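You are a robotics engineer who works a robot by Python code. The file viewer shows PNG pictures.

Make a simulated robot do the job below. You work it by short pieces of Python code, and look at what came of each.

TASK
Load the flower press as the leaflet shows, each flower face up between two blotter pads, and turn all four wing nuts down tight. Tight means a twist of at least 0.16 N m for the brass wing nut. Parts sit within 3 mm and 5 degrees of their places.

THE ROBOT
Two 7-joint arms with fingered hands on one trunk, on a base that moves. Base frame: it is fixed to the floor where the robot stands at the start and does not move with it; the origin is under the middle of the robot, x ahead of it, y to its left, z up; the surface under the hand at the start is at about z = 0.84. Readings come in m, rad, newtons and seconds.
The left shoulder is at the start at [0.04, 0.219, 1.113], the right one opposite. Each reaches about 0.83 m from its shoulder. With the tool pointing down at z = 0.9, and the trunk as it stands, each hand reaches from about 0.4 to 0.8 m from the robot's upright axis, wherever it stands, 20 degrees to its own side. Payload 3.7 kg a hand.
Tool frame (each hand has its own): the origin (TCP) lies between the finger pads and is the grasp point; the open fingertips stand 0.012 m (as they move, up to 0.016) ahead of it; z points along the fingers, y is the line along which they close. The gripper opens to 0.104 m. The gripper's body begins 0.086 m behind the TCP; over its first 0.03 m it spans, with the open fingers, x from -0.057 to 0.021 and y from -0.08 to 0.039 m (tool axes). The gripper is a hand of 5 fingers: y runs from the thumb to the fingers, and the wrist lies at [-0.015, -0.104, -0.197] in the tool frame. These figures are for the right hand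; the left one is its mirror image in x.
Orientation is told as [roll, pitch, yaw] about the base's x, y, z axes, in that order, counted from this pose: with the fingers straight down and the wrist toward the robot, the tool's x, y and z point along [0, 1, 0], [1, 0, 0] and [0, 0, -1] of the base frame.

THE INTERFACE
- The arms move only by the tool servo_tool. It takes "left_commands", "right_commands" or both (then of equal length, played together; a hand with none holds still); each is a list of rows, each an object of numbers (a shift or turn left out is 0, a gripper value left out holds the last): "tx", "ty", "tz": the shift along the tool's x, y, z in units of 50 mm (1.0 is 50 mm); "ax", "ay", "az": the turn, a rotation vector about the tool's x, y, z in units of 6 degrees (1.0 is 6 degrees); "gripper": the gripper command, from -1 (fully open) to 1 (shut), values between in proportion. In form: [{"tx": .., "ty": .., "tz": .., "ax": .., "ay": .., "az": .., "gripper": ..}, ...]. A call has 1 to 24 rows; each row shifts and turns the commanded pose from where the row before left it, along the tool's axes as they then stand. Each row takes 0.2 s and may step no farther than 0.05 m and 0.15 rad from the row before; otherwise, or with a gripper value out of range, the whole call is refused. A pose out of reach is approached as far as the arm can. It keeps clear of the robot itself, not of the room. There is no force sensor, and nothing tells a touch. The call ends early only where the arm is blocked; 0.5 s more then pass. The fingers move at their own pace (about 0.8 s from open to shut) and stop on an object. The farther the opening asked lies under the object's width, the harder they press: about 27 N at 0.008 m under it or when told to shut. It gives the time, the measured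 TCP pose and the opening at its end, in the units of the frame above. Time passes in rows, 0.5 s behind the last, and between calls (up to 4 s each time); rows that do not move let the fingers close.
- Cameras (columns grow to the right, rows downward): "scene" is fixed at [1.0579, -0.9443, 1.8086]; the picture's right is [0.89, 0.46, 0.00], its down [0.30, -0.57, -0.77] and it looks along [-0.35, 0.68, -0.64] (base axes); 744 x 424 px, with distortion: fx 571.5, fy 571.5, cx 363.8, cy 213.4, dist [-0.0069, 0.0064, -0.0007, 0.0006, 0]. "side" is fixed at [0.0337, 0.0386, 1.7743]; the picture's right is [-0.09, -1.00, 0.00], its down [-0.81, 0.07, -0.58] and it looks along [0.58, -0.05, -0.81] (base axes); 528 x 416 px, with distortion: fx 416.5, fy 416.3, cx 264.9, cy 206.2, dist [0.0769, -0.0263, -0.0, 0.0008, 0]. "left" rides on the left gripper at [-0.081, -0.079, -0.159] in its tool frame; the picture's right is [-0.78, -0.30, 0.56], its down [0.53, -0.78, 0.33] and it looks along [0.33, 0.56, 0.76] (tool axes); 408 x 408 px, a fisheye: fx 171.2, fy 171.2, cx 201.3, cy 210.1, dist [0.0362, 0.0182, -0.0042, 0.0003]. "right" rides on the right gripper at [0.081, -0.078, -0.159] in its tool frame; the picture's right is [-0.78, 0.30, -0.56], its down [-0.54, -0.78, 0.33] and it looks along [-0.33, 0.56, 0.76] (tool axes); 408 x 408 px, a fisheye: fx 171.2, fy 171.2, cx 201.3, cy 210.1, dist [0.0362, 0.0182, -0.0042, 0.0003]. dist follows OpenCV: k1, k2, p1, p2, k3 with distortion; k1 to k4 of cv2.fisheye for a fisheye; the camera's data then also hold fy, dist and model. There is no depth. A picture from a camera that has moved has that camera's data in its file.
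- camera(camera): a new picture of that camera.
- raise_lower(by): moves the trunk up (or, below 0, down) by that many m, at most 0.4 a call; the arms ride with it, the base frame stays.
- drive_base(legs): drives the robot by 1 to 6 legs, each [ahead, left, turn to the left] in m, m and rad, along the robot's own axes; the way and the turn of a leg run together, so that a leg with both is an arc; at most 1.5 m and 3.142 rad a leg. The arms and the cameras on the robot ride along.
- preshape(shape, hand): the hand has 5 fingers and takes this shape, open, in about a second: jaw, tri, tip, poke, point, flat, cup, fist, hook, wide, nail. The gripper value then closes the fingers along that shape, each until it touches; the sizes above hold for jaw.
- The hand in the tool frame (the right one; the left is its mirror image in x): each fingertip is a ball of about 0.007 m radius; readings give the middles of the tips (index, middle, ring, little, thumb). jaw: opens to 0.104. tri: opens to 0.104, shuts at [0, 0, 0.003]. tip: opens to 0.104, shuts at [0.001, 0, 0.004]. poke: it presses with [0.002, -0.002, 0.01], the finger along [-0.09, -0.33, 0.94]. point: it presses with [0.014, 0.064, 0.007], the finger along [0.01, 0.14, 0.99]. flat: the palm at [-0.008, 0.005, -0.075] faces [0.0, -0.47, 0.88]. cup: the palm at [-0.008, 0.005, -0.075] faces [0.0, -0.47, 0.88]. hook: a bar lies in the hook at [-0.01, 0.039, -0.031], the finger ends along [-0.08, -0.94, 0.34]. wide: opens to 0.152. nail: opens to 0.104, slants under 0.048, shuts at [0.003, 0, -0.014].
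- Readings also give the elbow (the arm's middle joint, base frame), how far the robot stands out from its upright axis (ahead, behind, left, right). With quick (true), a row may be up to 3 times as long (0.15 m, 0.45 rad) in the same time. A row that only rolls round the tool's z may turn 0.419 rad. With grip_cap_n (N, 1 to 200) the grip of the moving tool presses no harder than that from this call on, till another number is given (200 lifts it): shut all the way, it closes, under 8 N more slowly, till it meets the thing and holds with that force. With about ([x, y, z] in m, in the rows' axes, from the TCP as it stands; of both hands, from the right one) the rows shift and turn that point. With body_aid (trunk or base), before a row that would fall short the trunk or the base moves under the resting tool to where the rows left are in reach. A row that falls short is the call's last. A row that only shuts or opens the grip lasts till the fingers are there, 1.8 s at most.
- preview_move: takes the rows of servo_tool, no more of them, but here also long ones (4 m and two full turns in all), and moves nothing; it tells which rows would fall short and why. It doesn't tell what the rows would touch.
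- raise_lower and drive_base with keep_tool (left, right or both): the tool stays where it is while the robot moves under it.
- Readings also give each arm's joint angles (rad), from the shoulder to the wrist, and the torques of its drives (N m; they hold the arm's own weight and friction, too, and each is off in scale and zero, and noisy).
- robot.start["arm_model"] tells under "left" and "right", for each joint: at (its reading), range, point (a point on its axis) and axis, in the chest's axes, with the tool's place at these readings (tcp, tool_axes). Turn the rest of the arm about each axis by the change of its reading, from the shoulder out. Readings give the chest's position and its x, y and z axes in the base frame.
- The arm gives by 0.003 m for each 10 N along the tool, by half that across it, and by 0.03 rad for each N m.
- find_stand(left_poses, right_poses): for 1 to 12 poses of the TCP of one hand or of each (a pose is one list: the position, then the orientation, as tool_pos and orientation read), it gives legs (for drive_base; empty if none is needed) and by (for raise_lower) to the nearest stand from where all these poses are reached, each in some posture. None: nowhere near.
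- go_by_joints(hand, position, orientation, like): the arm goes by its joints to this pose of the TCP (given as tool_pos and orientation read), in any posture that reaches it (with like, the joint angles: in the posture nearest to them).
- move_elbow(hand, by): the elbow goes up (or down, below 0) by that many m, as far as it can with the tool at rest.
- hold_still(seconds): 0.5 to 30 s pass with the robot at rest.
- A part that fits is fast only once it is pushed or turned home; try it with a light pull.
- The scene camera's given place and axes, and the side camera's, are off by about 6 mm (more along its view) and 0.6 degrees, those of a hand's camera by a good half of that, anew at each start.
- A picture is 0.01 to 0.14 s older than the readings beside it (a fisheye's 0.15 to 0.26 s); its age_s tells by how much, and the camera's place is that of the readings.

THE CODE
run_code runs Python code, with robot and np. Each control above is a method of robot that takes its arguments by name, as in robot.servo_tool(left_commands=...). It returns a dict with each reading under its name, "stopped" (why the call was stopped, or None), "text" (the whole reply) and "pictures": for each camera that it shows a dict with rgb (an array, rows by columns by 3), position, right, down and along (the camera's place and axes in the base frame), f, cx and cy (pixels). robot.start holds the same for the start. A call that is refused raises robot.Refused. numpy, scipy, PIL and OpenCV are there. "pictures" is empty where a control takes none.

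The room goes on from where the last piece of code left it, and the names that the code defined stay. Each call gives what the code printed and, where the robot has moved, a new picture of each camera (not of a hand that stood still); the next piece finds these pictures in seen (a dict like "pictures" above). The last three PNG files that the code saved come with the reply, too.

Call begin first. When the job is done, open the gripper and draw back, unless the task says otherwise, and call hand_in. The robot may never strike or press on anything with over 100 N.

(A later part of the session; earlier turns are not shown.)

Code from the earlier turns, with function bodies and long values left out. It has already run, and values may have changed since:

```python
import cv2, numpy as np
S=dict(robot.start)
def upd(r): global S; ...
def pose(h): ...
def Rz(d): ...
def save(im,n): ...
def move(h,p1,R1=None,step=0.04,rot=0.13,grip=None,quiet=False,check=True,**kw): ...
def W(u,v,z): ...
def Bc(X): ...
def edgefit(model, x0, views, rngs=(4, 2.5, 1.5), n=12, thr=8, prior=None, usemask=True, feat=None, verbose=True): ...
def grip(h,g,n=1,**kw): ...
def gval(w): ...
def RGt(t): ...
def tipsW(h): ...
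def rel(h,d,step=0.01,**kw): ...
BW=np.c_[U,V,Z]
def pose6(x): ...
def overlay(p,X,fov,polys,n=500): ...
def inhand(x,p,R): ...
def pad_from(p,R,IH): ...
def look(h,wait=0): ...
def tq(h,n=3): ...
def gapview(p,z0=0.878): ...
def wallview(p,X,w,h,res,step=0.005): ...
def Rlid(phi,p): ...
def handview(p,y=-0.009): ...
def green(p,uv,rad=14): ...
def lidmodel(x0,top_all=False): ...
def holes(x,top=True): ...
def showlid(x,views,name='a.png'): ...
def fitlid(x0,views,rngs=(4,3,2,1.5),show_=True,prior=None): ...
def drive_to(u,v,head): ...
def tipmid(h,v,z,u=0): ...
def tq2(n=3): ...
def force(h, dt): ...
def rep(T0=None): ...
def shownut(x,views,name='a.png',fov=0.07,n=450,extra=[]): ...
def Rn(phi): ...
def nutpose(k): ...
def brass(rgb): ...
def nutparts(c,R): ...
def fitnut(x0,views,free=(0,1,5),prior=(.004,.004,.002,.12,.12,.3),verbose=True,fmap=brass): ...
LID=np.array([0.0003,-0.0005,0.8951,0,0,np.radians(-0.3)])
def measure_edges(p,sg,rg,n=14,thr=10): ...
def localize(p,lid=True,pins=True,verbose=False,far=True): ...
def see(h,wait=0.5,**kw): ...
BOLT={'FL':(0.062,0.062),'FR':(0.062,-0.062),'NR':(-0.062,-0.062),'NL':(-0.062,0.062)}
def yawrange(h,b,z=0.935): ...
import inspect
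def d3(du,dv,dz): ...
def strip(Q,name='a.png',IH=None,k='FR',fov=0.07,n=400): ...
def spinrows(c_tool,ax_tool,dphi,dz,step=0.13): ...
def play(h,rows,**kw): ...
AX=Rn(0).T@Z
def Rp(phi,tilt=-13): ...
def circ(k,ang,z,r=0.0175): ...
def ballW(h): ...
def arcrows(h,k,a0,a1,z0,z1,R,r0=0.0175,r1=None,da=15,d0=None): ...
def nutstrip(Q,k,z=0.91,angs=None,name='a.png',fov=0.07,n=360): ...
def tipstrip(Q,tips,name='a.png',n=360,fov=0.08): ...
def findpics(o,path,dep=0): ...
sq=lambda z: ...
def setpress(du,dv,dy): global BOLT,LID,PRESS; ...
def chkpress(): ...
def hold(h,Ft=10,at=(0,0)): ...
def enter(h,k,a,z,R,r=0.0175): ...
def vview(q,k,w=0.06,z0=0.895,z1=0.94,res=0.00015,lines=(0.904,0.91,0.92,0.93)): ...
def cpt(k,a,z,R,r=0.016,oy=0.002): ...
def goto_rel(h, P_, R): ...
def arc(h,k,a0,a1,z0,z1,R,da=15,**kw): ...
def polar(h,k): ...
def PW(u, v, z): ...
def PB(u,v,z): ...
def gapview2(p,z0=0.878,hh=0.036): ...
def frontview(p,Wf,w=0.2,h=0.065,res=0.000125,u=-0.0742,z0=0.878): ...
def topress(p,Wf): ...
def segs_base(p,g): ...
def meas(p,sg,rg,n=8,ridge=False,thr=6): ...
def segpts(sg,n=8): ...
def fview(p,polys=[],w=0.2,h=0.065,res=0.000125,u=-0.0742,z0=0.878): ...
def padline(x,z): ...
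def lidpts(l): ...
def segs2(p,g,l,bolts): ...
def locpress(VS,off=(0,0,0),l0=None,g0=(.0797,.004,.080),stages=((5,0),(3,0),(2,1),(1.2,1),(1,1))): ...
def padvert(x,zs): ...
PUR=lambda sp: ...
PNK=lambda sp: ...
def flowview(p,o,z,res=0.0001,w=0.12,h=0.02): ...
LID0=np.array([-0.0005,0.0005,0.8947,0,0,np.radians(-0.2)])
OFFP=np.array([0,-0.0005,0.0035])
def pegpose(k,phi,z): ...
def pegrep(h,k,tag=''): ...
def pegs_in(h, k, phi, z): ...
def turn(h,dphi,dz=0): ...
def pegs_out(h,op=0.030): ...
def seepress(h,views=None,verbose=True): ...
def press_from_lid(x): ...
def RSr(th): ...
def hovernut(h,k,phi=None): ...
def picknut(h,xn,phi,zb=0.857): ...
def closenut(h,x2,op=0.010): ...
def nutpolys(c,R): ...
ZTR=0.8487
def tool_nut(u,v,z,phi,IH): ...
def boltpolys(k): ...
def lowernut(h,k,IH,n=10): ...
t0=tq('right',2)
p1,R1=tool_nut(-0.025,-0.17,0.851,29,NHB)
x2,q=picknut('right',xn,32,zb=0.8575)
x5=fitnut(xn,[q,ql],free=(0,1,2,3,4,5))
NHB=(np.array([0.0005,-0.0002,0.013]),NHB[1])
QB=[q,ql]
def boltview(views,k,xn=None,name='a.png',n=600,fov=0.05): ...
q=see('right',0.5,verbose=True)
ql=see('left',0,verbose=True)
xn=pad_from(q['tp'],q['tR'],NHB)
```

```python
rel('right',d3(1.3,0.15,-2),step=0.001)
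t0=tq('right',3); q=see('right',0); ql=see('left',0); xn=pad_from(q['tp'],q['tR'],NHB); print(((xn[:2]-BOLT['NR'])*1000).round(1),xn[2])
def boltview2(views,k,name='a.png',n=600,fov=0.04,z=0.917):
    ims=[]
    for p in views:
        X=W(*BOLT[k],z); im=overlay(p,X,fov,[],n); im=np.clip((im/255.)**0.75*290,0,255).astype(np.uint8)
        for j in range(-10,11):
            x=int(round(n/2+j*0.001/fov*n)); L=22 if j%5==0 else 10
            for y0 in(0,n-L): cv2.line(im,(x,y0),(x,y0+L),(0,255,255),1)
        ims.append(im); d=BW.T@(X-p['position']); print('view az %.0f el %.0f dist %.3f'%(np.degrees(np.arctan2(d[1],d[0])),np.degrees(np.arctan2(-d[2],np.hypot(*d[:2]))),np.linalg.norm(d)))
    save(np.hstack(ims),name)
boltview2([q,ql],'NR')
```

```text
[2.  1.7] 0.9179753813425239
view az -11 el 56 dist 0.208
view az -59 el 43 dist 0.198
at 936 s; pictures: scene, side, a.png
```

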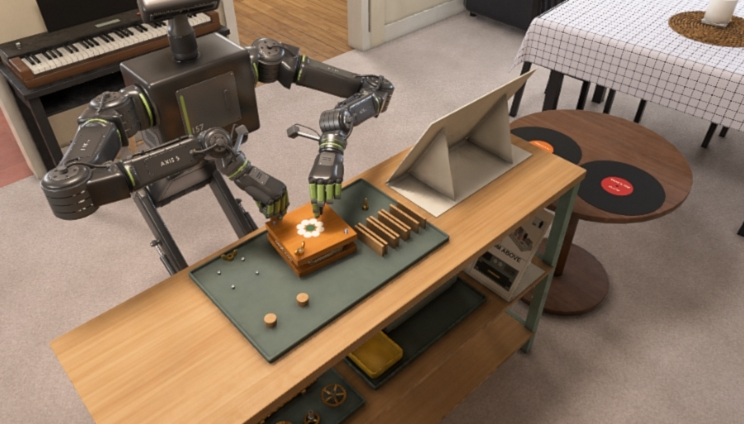

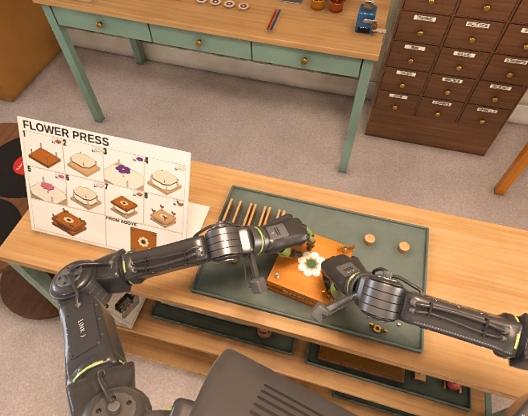

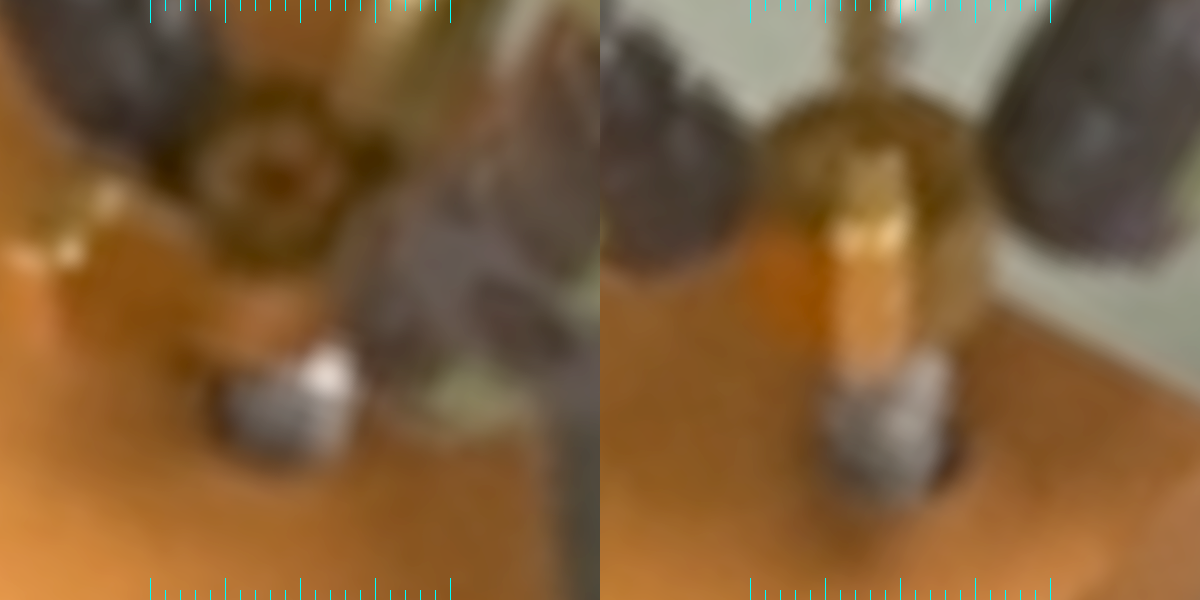

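```python
def nudge(h,du,dv,dz=0):
    p,R=pose(h); t=R.T@d3(du,dv,dz)/0.05; return play(h,[dict(tx=float(t[0]),ty=float(t[1]),tz=float(t[2]))])
nudge('right',-0.8,-0.65)
t0=tq('right',2); q=see('right',0); ql=see('left',0); xn=pad_from(q['tp'],q['tR'],NHB); print(((xn[:2]-BOLT['NR'])*1000).round(1),xn[2])
boltview2([q,ql],'NR')
```

```text
[0.7 0.6] 0.9182170889967982
view az -11 el 56 dist 0.209
view az -59 el 43 dist 0.198
at 938 s; pictures: scene, side, a.png
```

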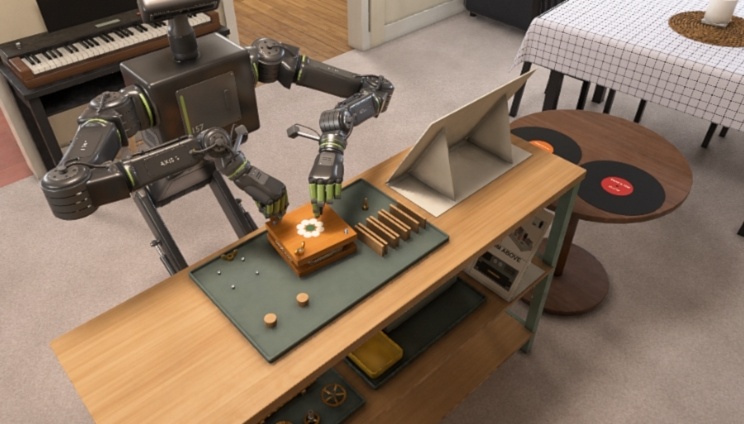

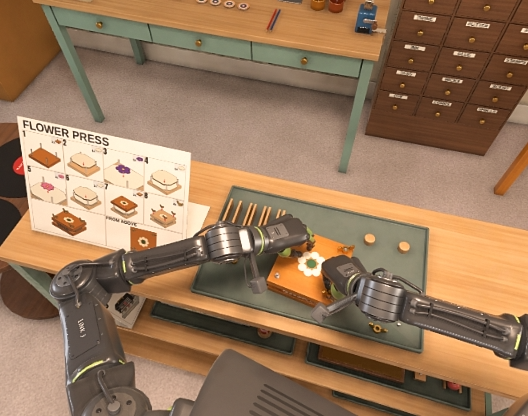

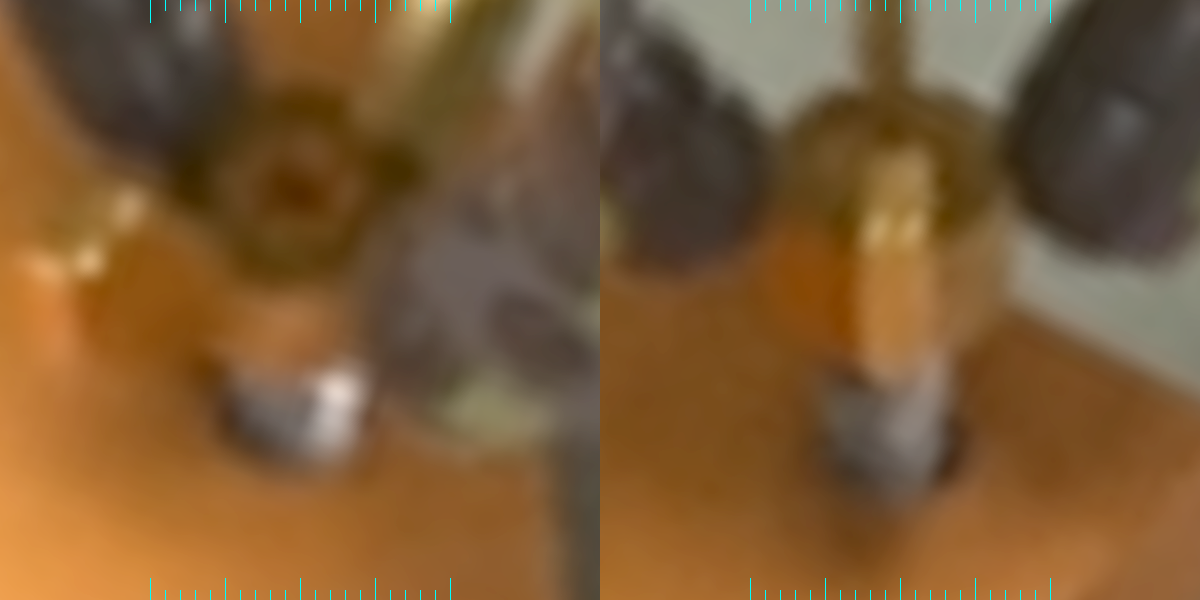

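```python
Q=[]
for dz in(-0.003,-0.002,-0.002,-0.0015,-0.001):
    z0=S['chest position'][2]; upd(robot.raise_lower(by=dz)); t1=tq('right',2); q=see('right',0); ql=see('left',0); xn=pad_from(q['tp'],q['tR'],NHB); F=force('right',t1-t0); Q.append((q,ql))
    print(round((S['chest position'][2]-z0)*1000,1),((xn[:2]-BOLT['NR'])*1000).round(1),round(xn[2]*1000,1),F.round(1),(np.array(S['right_fingertips'])[[0,4]]*1000).round(1).tolist())
    if F[2]<-1.3: break
boltview2(Q[0],'NR','b.png'); boltview2(Q[-1],'NR')
```

```text
0.0 [ 0.7 -0. ] 915.6 [-0.3 -0.4  0.4] [[0.8, 13.7, 2.9], [-0.3, -14.6, 2.6]]
0.0 [0.6 0.6] 913.5 [-0.6 -0.4  0.7] [[1.2, 12.7, 2.2], [-1.2, -15.1, 2.2]]
-3.1 [0.4 0.6] 912.1 [-0.4 -0.  -0. ] [[1.2, 12.7, 2.2], [1.2, -15.1, 3.4]]
0.0 [0.5 0.5] 910.1 [-1.  -0.6  0.4] [[1.2, 12.7, 2.2], [-0.2, -14.3, 3.0]]
-1.4 [0.5 1. ] 908.8 [-0.9 -0.9 -0.4] [[0.5, 14.0, 3.8], [0.0, -13.7, 1.7]]
view az -10 el 55 dist 0.207
view az -59 el 42 dist 0.196
view az -11 el 54 dist 0.202
view az -59 el 41 dist 0.191
at 946 s; pictures: scene, right, left, side, b.png, a.png
```

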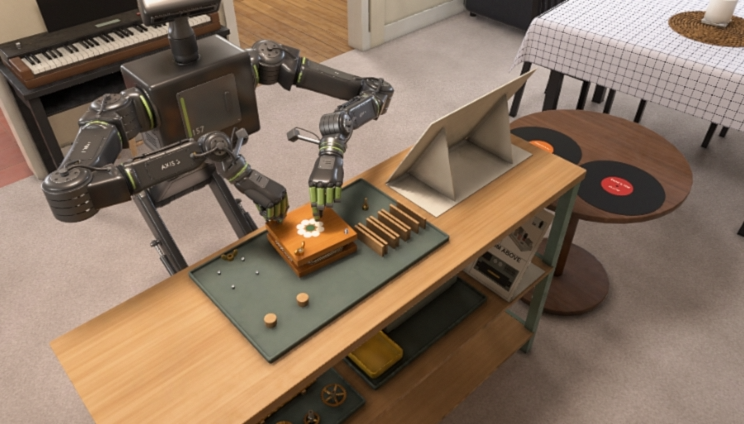

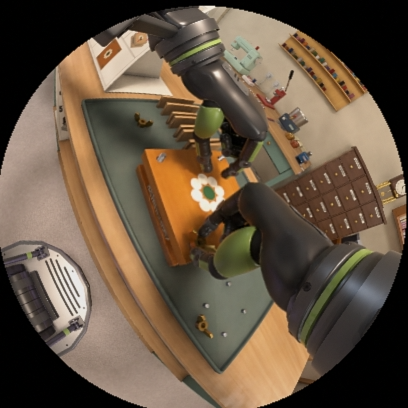

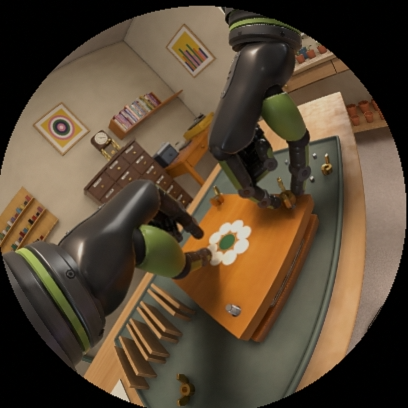

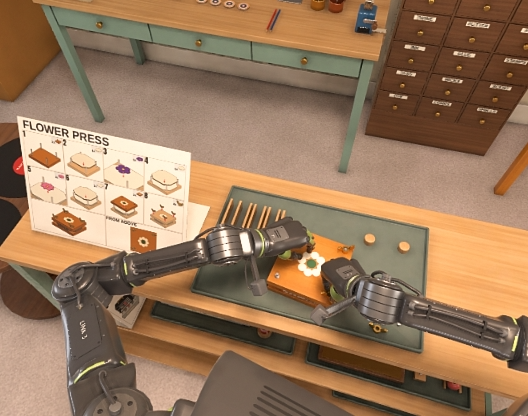

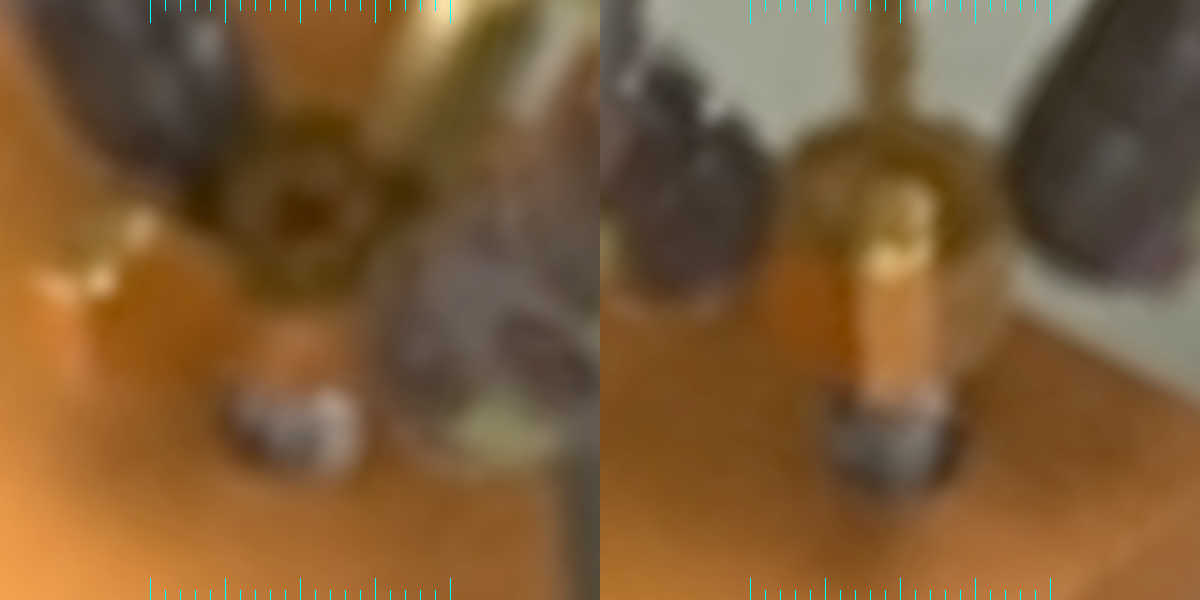

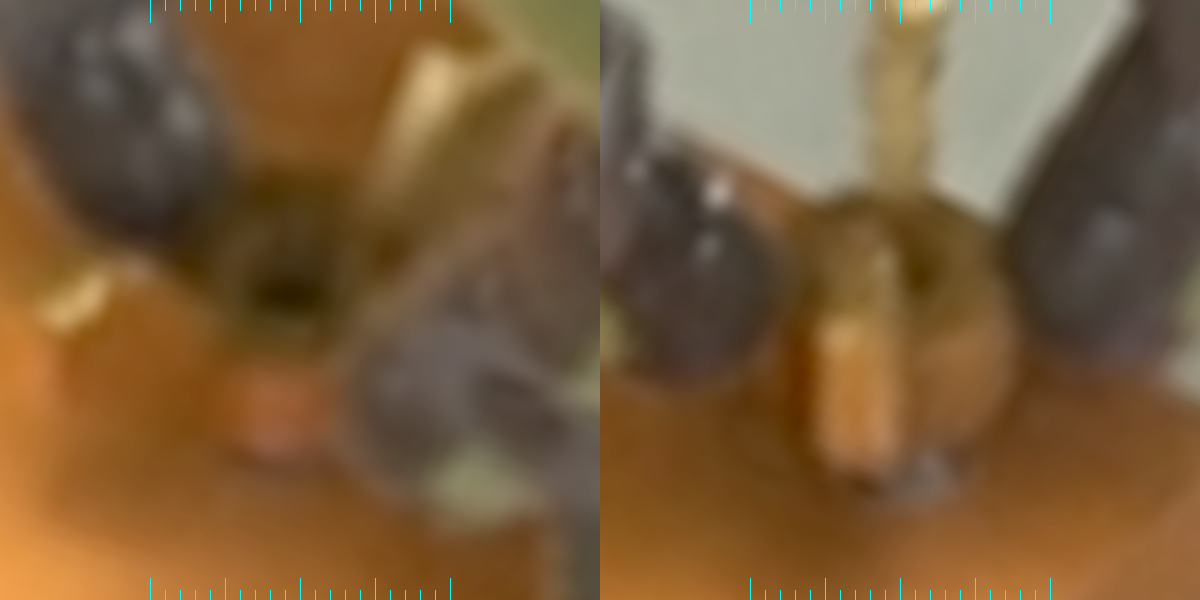

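```python
move('left',W(0.02,0.08,0.98),Rp(-50,-15),quiet=True); move('left',W(0.0,0.22,1.0),Rn(-45),quiet=True)
q=see('right',0); Q=[q]; ft=np.array(S['right_fingertips'])[[0,4]]; CT=np.array([0.0005,-0.0002,0.0035])
for i in range(3):
    play('right',spinrows(CT,AX,-35,-0.00015)); Q.append(see('right',0.5)); ft=pegrep('right','NR'); print(S['right_joint torques'][4:])
    if abs(ft[1,0])>8: break
chkpress()
nutstrip(Q,'NR',0.909,[-65,-100,-135,-170],n=450)
```

```text
yaw -0 mid [0.2 1.4] z [918.3 918.3] r [13.8 13.2] ang [  9. 177.] tips [[1.7, 12.5], [0.1, -14.3]]
[-0.43, -0.15, 0.0]
 yaw -35 mid [-0.6  1.4] z [919.2 919.6] r [12.2 14.8] ang [152. 144.] tips [[1.7, 12.5], [0.5, -14.4]]
[-0.35, -0.84, 0.11]
 yaw -70 mid [1.7 1.5] z [918.  918.5] r [12.7 14. ] ang [124. 105.] tips [[1.7, 12.5], [0.0, -13.7]]
[-0.43, -0.7, 0.17]
press shift [13.2  9.3 -7.2] known [14.4083 12.7959 -7.6173]
at 955 s; pictures: scene, right, left, side, a.png
```

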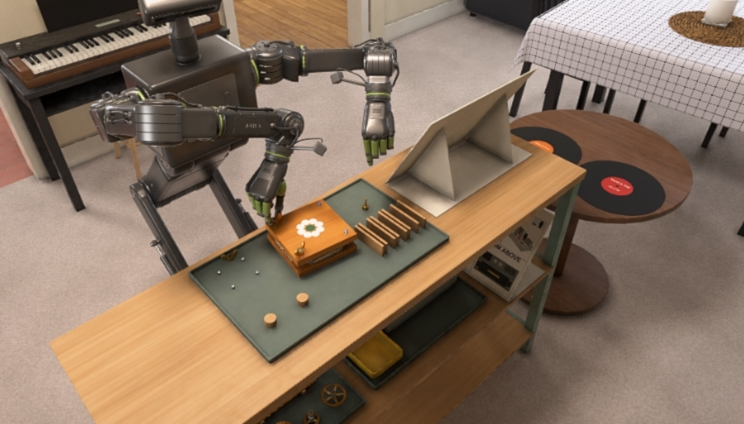

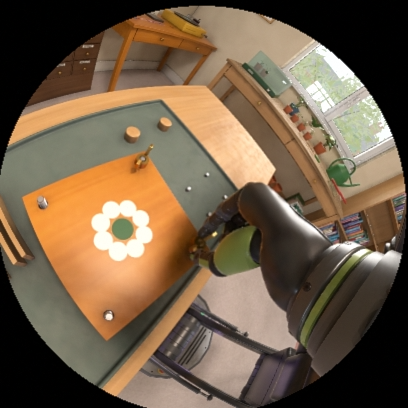

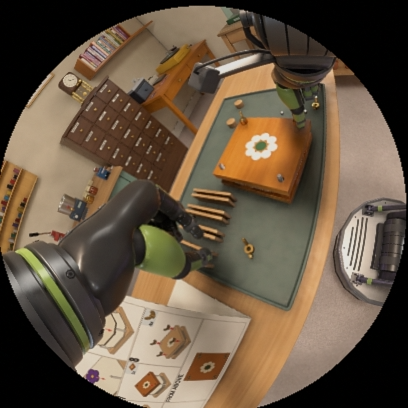

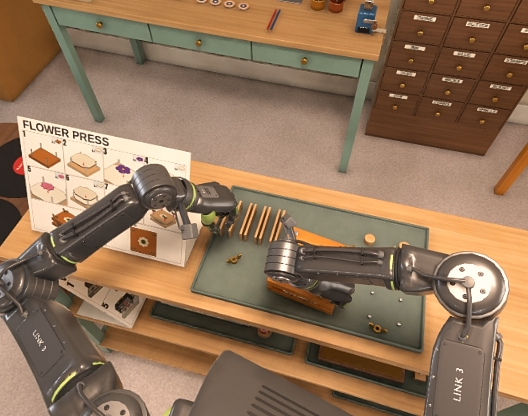

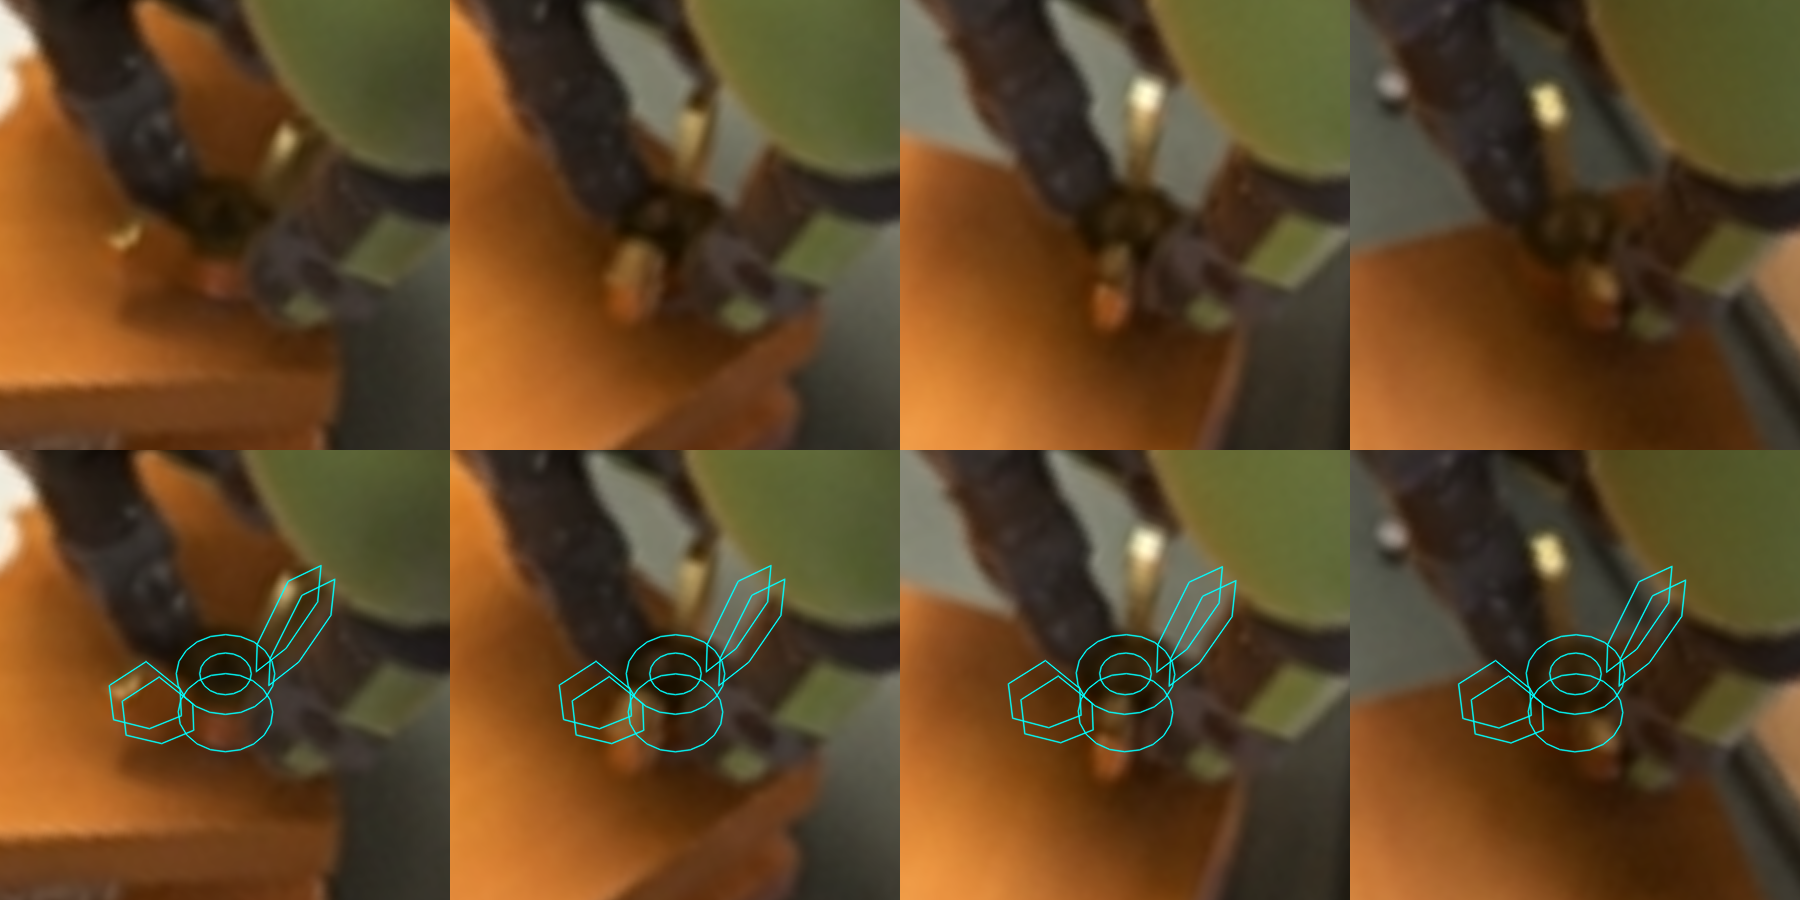

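```python
def presslook(h):
    q=localize(look(h,0),lid=False)
    x=edgefit(lidmodel(LID),LID,[q],rngs=(5,3,2,1.5),thr=8,usemask=True,verbose=False,prior=(.003,.003,.0002,.002,.002,.05),n=16)
    dy=np.degrees(x[5]-LID0[5]); d=(x[:2]-Rz(dy)[:2,:2]@LID0[:2])*1000
    return np.r_[d,dy],q
def stroke(h,k,phi0,phi1,z,chunk=30,cap=5,verbose=True,pitch=0.00125):
    # starts with the fingers anywhere at the nut; returns the yaw reached and whether it met resistance
    pegs_out(h)
    y=BW.T@pose(h)[1][:,1]; cur=np.degrees(np.arctan2(y[1],y[0]))
    play(h,spinrows(OFFP,AX,phi0-cur,0,step=0.145))
    upd(robot.hold_still(seconds=0.5)); pr,q0=presslook(h)
    if np.abs(pr-PRESS).max()>2.0: print('press moved?',pr.round(1),PRESS.round(1)); return None,[q0]
    see(h,0); move(h,*pegpose(k,phi0,z),step=0.006,quiet=True); q1=see(h,0.5); ft=pegrep(h,k,'in')
    grip(h,gval(0.011),1,grip_cap_n=cap); grip(h,gval(0.011),3); Q=[q0,q1]; phi=phi0; s=1 if h=='right' else 1; log=[]
    while phi>phi1+1e-6:
        d=min(chunk,phi-phi1); ok=turn(h,-d,-pitch*d/360); phi-=d
        pr2,q=presslook(h); Q.append(q); ft=np.array(S[h+'_fingertips'])[[0,4]]*1000; dfl=ft[0,0]-ft[1,0]
        log.append('%d: d%.1f y%.1f t7 %.2f'%(phi,dfl,pr2[2]-pr[2],S[h+'_joint torques'][6]))
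        if not ok or dfl>7 or pr2[2]-pr[2]<-1.5: print(' | '.join(log)); print('RESISTANCE at',phi,ft.round(1).tolist()); return phi,Q
    print(' | '.join(log)); return 'free',Q
zB=0.918
res,Q=stroke('right','NR',120,-70,zB); zB-=0.0006
nutstrip([Q[0],Q[1],Q[3],Q[5],Q[-1]],'NR',0.909,[75,75,25,-35,-105],n=380)
```

```text
in yaw 120 mid [-0.9  0.4] z [917.5 917.9] r [23.5 21.9] ang [122. 119.] tips [[0.4, 22.2], [0.5, -23.2]]
90: d1.6 y-1.3 t7 0.23 | 60: d-0.6 y0.6 t7 0.15 | 30: d-0.6 y0.4 t7 0.17 | 0: d1.0 y0.5 t7 0.22 | -30: d0.2 y0.6 t7 0.23 | -60: d0.2 y0.2 t7 0.22 | -70: d0.2 y0.4 t7 0.20
at 976 s; pictures: scene, side, a.png
```

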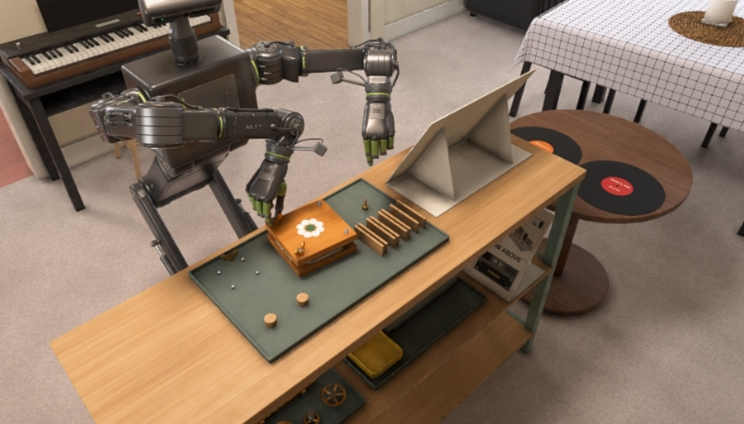

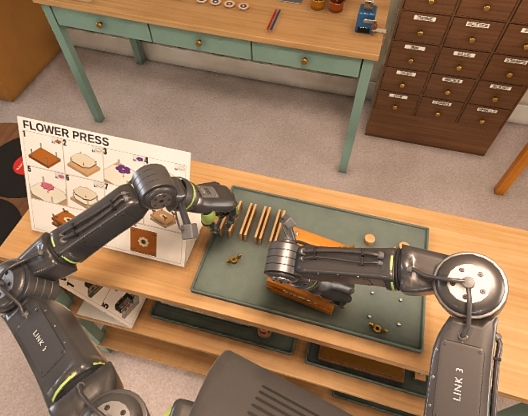

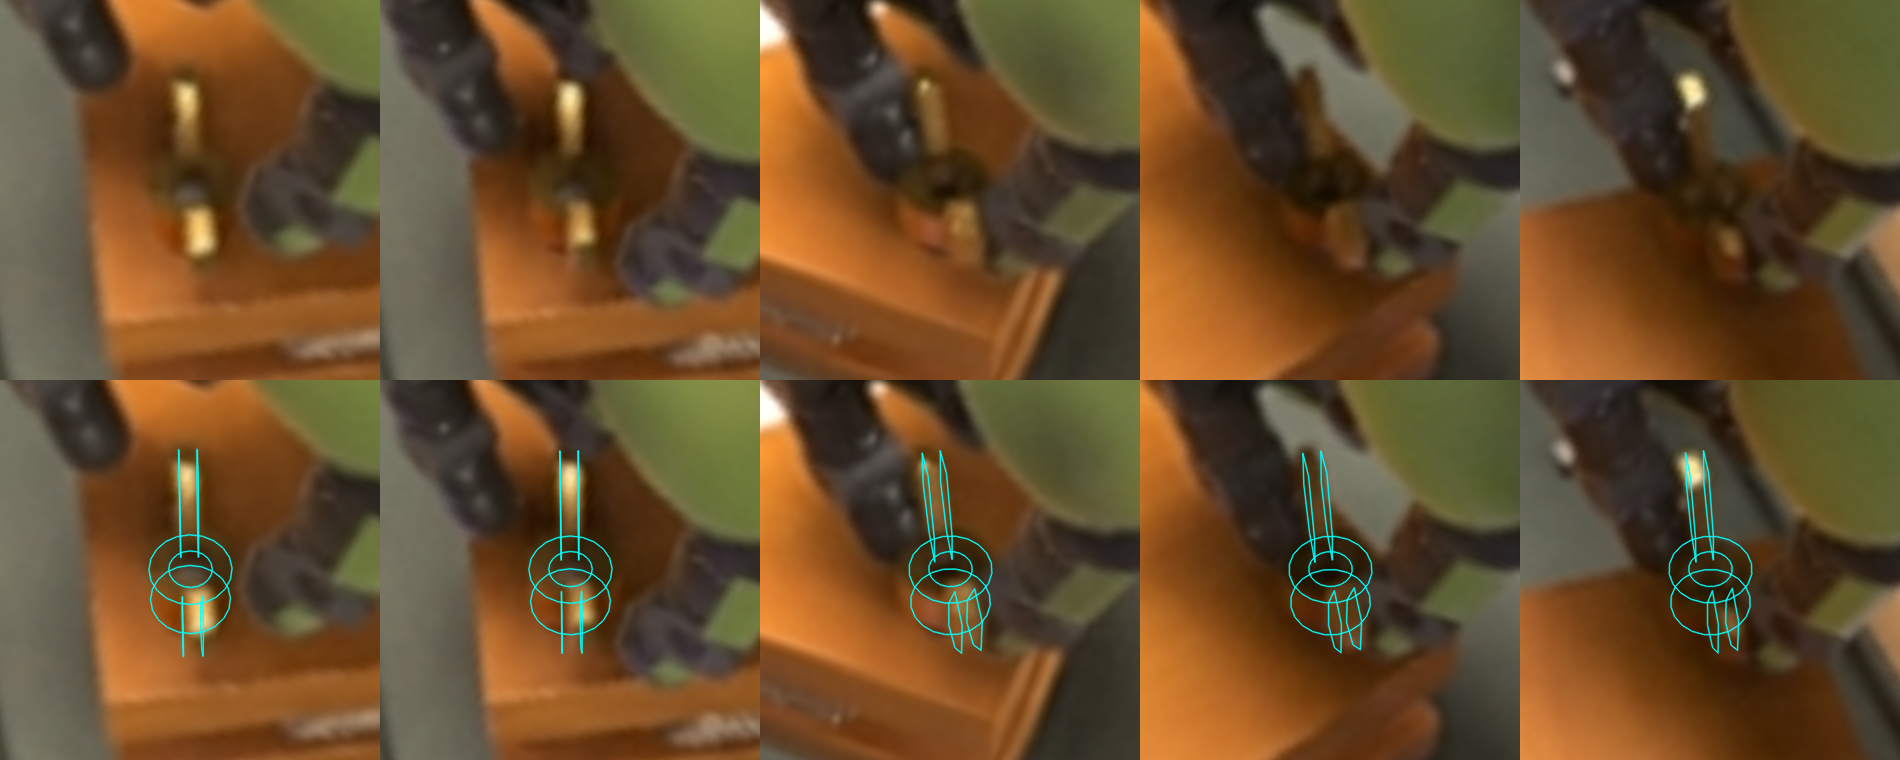

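```python
src=inspect.getsource(stroke).replace('pr2[2]-pr[2]<-1.5','pr2[2]-pr[2]<-2.2').replace('dfl>7','dfl>5.5'); exec(src)
nB=1; HQ=[]
for i in range(3):
    res,Q=stroke('right','NR',120,-70,zB); zB-=0.0006; nB+=1; HQ.append(Q[0])
    if res!='free': break
print(res,nB,zB)
save(np.hstack([vview(q,'NR',res=0.00012,z0=0.895,z1=0.945) for q in HQ]),'b.png')
nutstrip(Q[-3:],'NR',0.907,[-65,-95,-105],n=380)
```

```text
in yaw 120 mid [-0.4 -0.9] z [917.3 916.9] r [22.5 23.7] ang [122. 118.] tips [[-0.1, 22.8], [-0.1, -23.3]]
90: d2.0 y0.4 t7 0.18 | 60: d-0.9 y0.4 t7 0.05 | 30: d0.4 y-1.9 t7 0.14 | 0: d0.4 y0.3 t7 0.17 | -30: d-1.3 y0.5 t7 0.05 | -60: d1.6 y-1.4 t7 0.17 | -70: d1.1 y-1.2 t7 0.11
in yaw 120 mid [ 0.1 -0.3] z [917.2 917.7] r [22.2 22.9] ang [120. 120.] tips [[-0.4, 22.0], [-0.2, -23.1]]
90: d1.4 y0.3 t7 0.19 | 60: d0.6 y0.5 t7 0.16 | 30: d0.6 y0.5 t7 0.07 | 0: d2.1 y0.3 t7 0.08 | -30: d0.6 y0.4 t7 0.10 | -60: d0.5 y0.3 t7 0.12 | -70: d0.5 y0.1 t7 0.13
in yaw 120 mid [0.4 1.6] z [916.7 915.5] r [24.2 21.8] ang [118. 124.] tips [[0.1, 23.2], [-0.7, -22.8]]
90: d1.1 y0.5 t7 0.11 | 60: d1.5 y0.6 t7 0.19 | 30: d1.9 y-1.0 t7 0.22 | 0: d1.9 y0.5 t7 0.29 | -30: d1.9 y0.6 t7 0.24 | -60: d1.9 y-2.1 t7 0.32 | -70: d0.7 y0.3 t7 0.18
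free 4 0.9155999999999999
at 1040 s; pictures: scene, side, b.png, a.png
```

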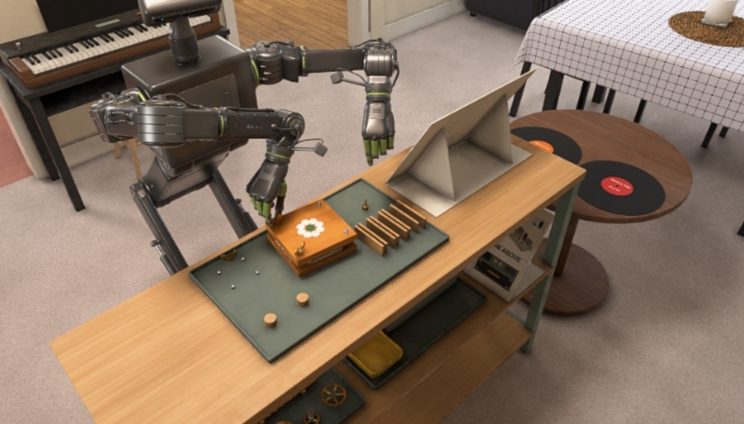

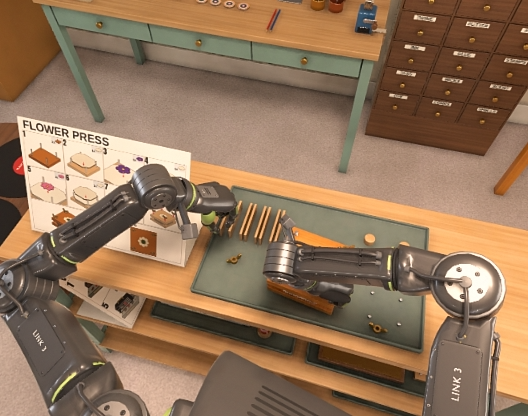

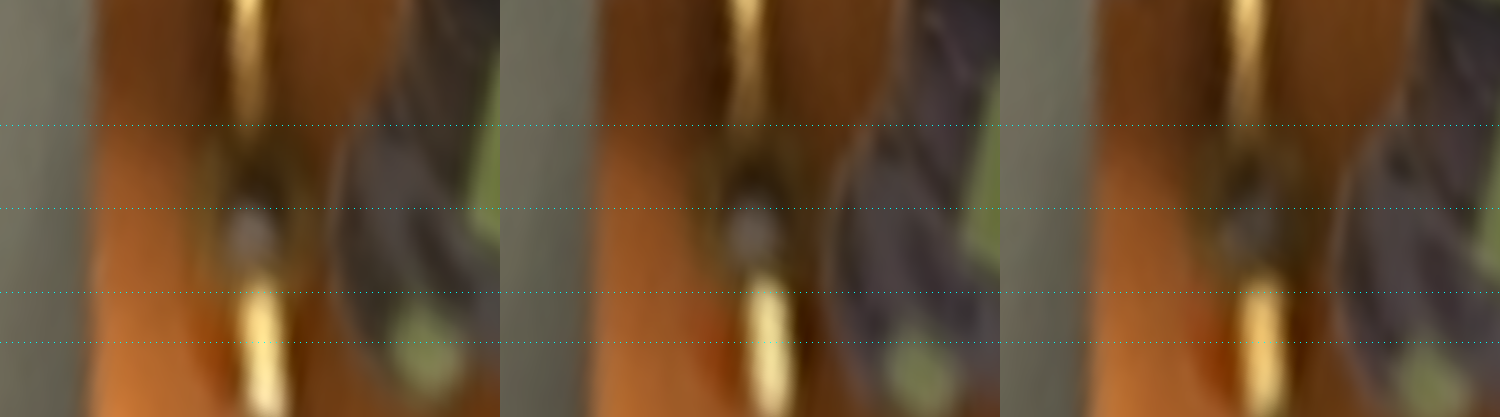

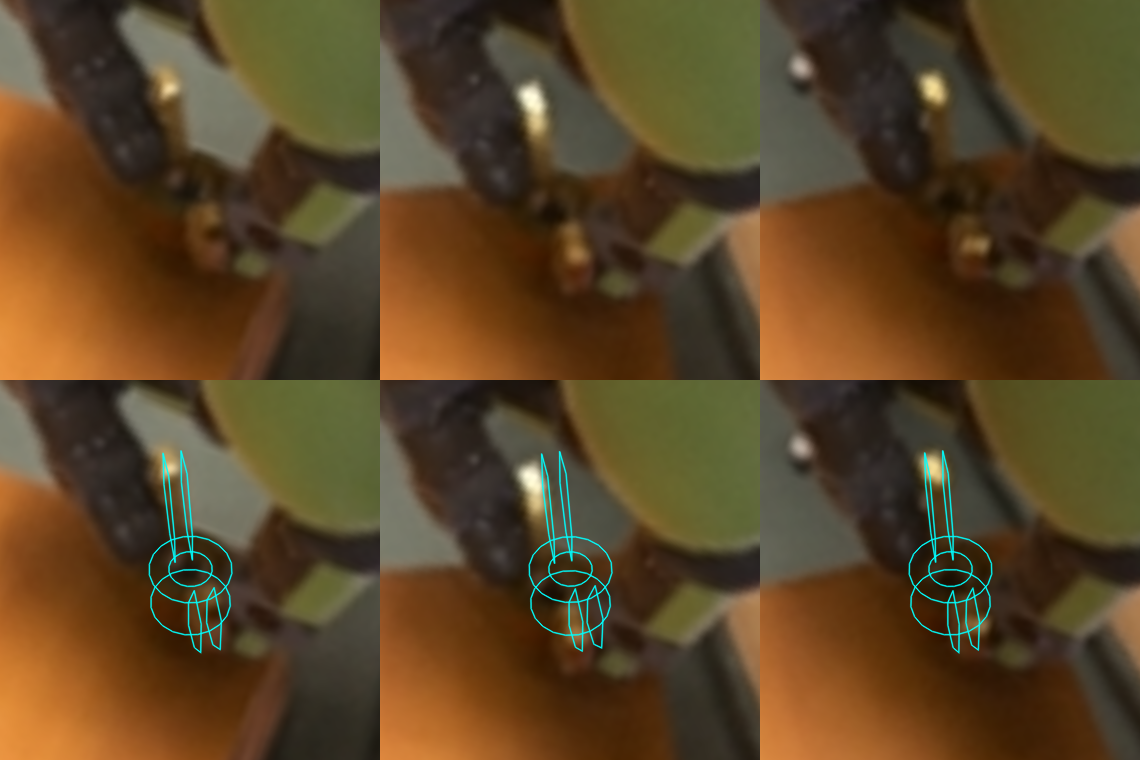

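```python
def stroke(h,k,phi0,phi1,z,chunk=30,cap=5,pitch=0.00125,dmax=5.0):
    pegs_out(h)
    y=BW.T@pose(h)[1][:,1]; cur=np.degrees(np.arctan2(y[1],y[0]))
    play(h,spinrows(OFFP,AX,phi0-cur,0,step=0.145))
    upd(robot.hold_still(seconds=0.5)); pr,q0=presslook(h)
    if np.abs(pr-PRESS).max()>2.0: print('press moved?',pr.round(1),PRESS.round(1)); return None,[q0]
    see(h,0); move(h,*pegpose(k,phi0,z),step=0.006,quiet=True); q1=see(h,0.5); ft=pegrep(h,k,'in')
    grip(h,gval(0.011),1,grip_cap_n=cap); grip(h,gval(0.011),3); Q=[q0,q1]; phi=phi0; log=[]
    while phi>phi1+1e-6:
        d=min(chunk,phi-phi1); ok=turn(h,-d,-pitch*d/360); phi-=d; t7=[S[h+'_joint torques'][6],tq(h,1)[6]]
        pr2,q=presslook(h); Q.append(q); ft=np.array(S[h+'_fingertips'])[[0,4]]*1000; dfl=ft[0,0]-ft[1,0]
        log.append('%d: d%.1f y%.1f t7 %.2f'%(phi,dfl,pr2[2]-PRESS[2],np.mean(t7)))
        if not ok or dfl>dmax or pr2[2]-PRESS[2]<-1.3: print(' | '.join(log)); print('RESISTANCE at',phi,ft.round(1).tolist()); return phi,Q
    print(' | '.join(log)); return 'free',Q
for i in range(3):
    res,Q=stroke('right','NR',120,-70,zB); zB-=0.0006; nB+=1; HQ.append(Q[0])
    if res!='free': break
print(res,nB,zB)
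save(np.hstack([vview(q,'NR',res=0.00015,w=0.045,z0=0.895,z1=0.945) for q in HQ]),'b.png')
nutstrip(Q[-3:],'NR',0.906,[-65,-95,-105],n=380)
```

```text
in yaw 120 mid [ 0.2 -0.1] z [916.8 916.2] r [22.5 22.9] ang [120. 120.] tips [[-0.3, 22.1], [-0.4, -23.3]]
90: d0.5 y-0.1 t7 0.10 | 60: d0.4 y-0.3 t7 0.20 | 30: d1.0 y-0.2 t7 0.20 | 0: d-0.1 y-0.2 t7 0.15 | -30: d-0.5 y-0.1 t7 0.15 | -60: d-0.2 y-0.2 t7 0.14 | -70: d-0.2 y-0.3 t7 0.16
in yaw 120 mid [0.5 0.3] z [915.6 915.3] r [22.8 22.8] ang [118. 121.] tips [[-0.4, 22.8], [-0.1, -22.8]]
90: d0.7 y-0.1 t7 0.11 | 60: d0.5 y-0.1 t7 0.15 | 30: d0.5 y-0.1 t7 0.17 | 0: d1.7 y-0.0 t7 0.08 | -30: d-0.4 y0.0 t7 0.09 | -60: d-0.2 y-0.3 t7 0.12 | -70: d0.7 y-0.3 t7 0.11
in yaw 120 mid [ 0.4 -0. ] z [913.8 914.4] r [22.4 22.9] ang [120. 122.] tips [[0.2, 22.3], [-0.8, -23.0]]
90: d1.9 y-0.1 t7 0.01 | 60: d2.0 y-0.3 t7 0.07 | 30: d2.0 y-0.2 t7 0.06 | 0: d2.4 y-0.2 t7 0.08 | -30: d4.4 y-0.1 t7 0.10 | -60: d0.9 y-0.2 t7 0.06 | -70: d2.6 y-0.3 t7 0.12
free 7 0.9137999999999997
at 1115 s; pictures: scene, right, side, b.png, a.png
```

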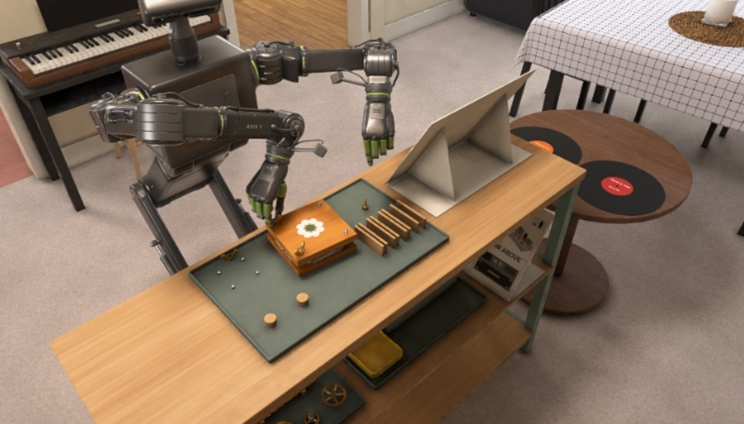

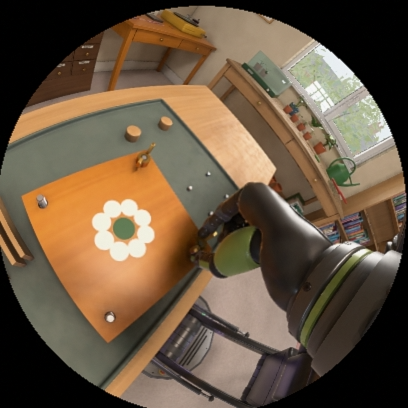

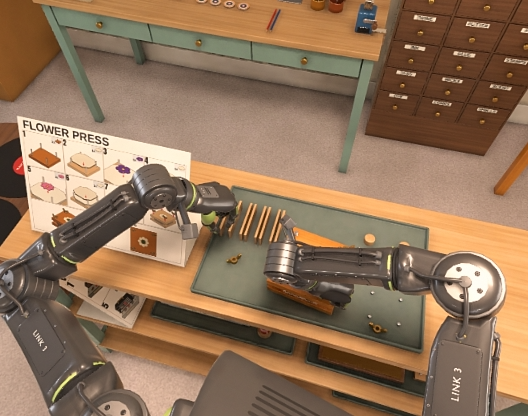

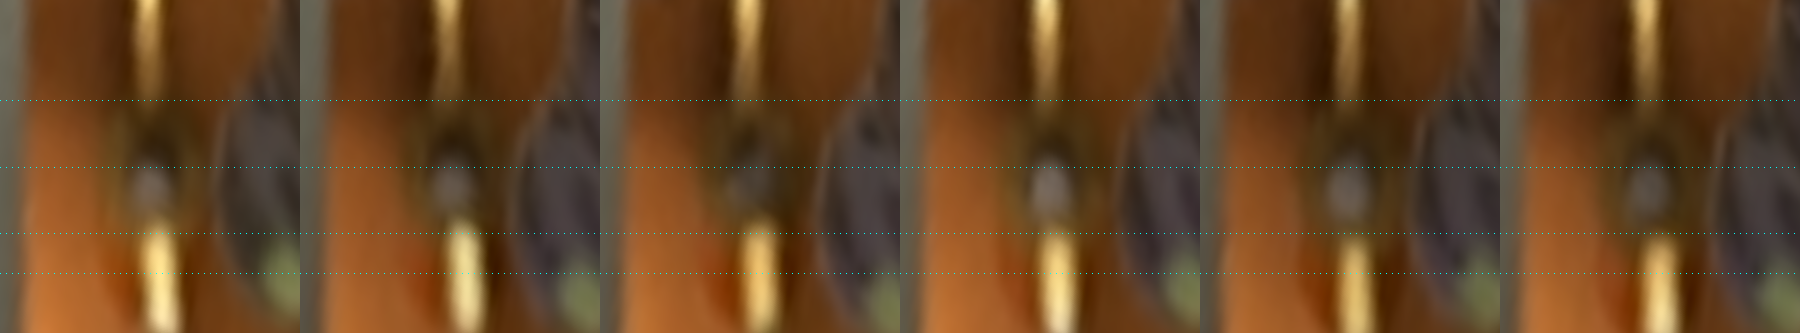

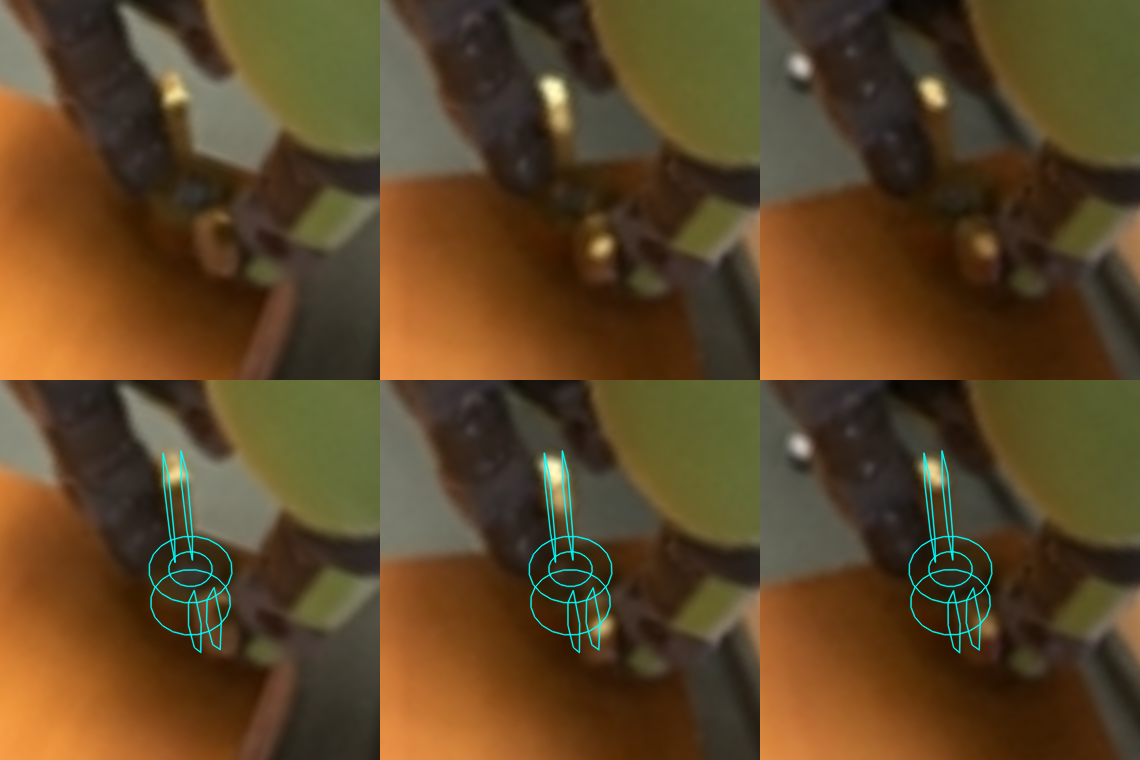

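```python
for i in range(2):
    res,Q=stroke('right','NR',120,-70,0.9143,chunk=19,pitch=0.0005,dmax=6); nB+=1; HQ.append(Q[0])
    if res!='free': break
print(res,nB)
save(np.hstack([vview(q,'NR',res=0.00015,w=0.045,z0=0.895,z1=0.945) for q in HQ[-5:]]),'b.png')
nutstrip(Q[-3:],'NR',0.905,[(res if res!='free' else -70)-35+19*j for j in(2,1,0)],n=380)
```

```text
in yaw 120 mid [1.6 0.6] z [913.9 913.8] r [22.1 22.6] ang [115. 124.] tips [[-0.5, 21.9], [-0.2, -22.6]]
101: d1.8 y-0.3 t7 0.09 | 82: d0.4 y-0.2 t7 0.07 | 63: d1.9 y-0.3 t7 0.21 | 44: d0.1 y-0.6 t7 0.17 | 25: d0.1 y-0.5 t7 0.19 | 6: d0.1 y-0.3 t7 0.14 | -13: d2.2 y-0.1 t7 0.18 | -32: d5.8 y-0.4 t7 0.08 | -51: d8.8 y-1.1 t7 0.16
RESISTANCE at -51 [[1.6, 11.9, 4.2], [-7.2, -14.7, 2.8]]
-51 8
at 1143 s; pictures: scene, right, side, b.png, a.png
```

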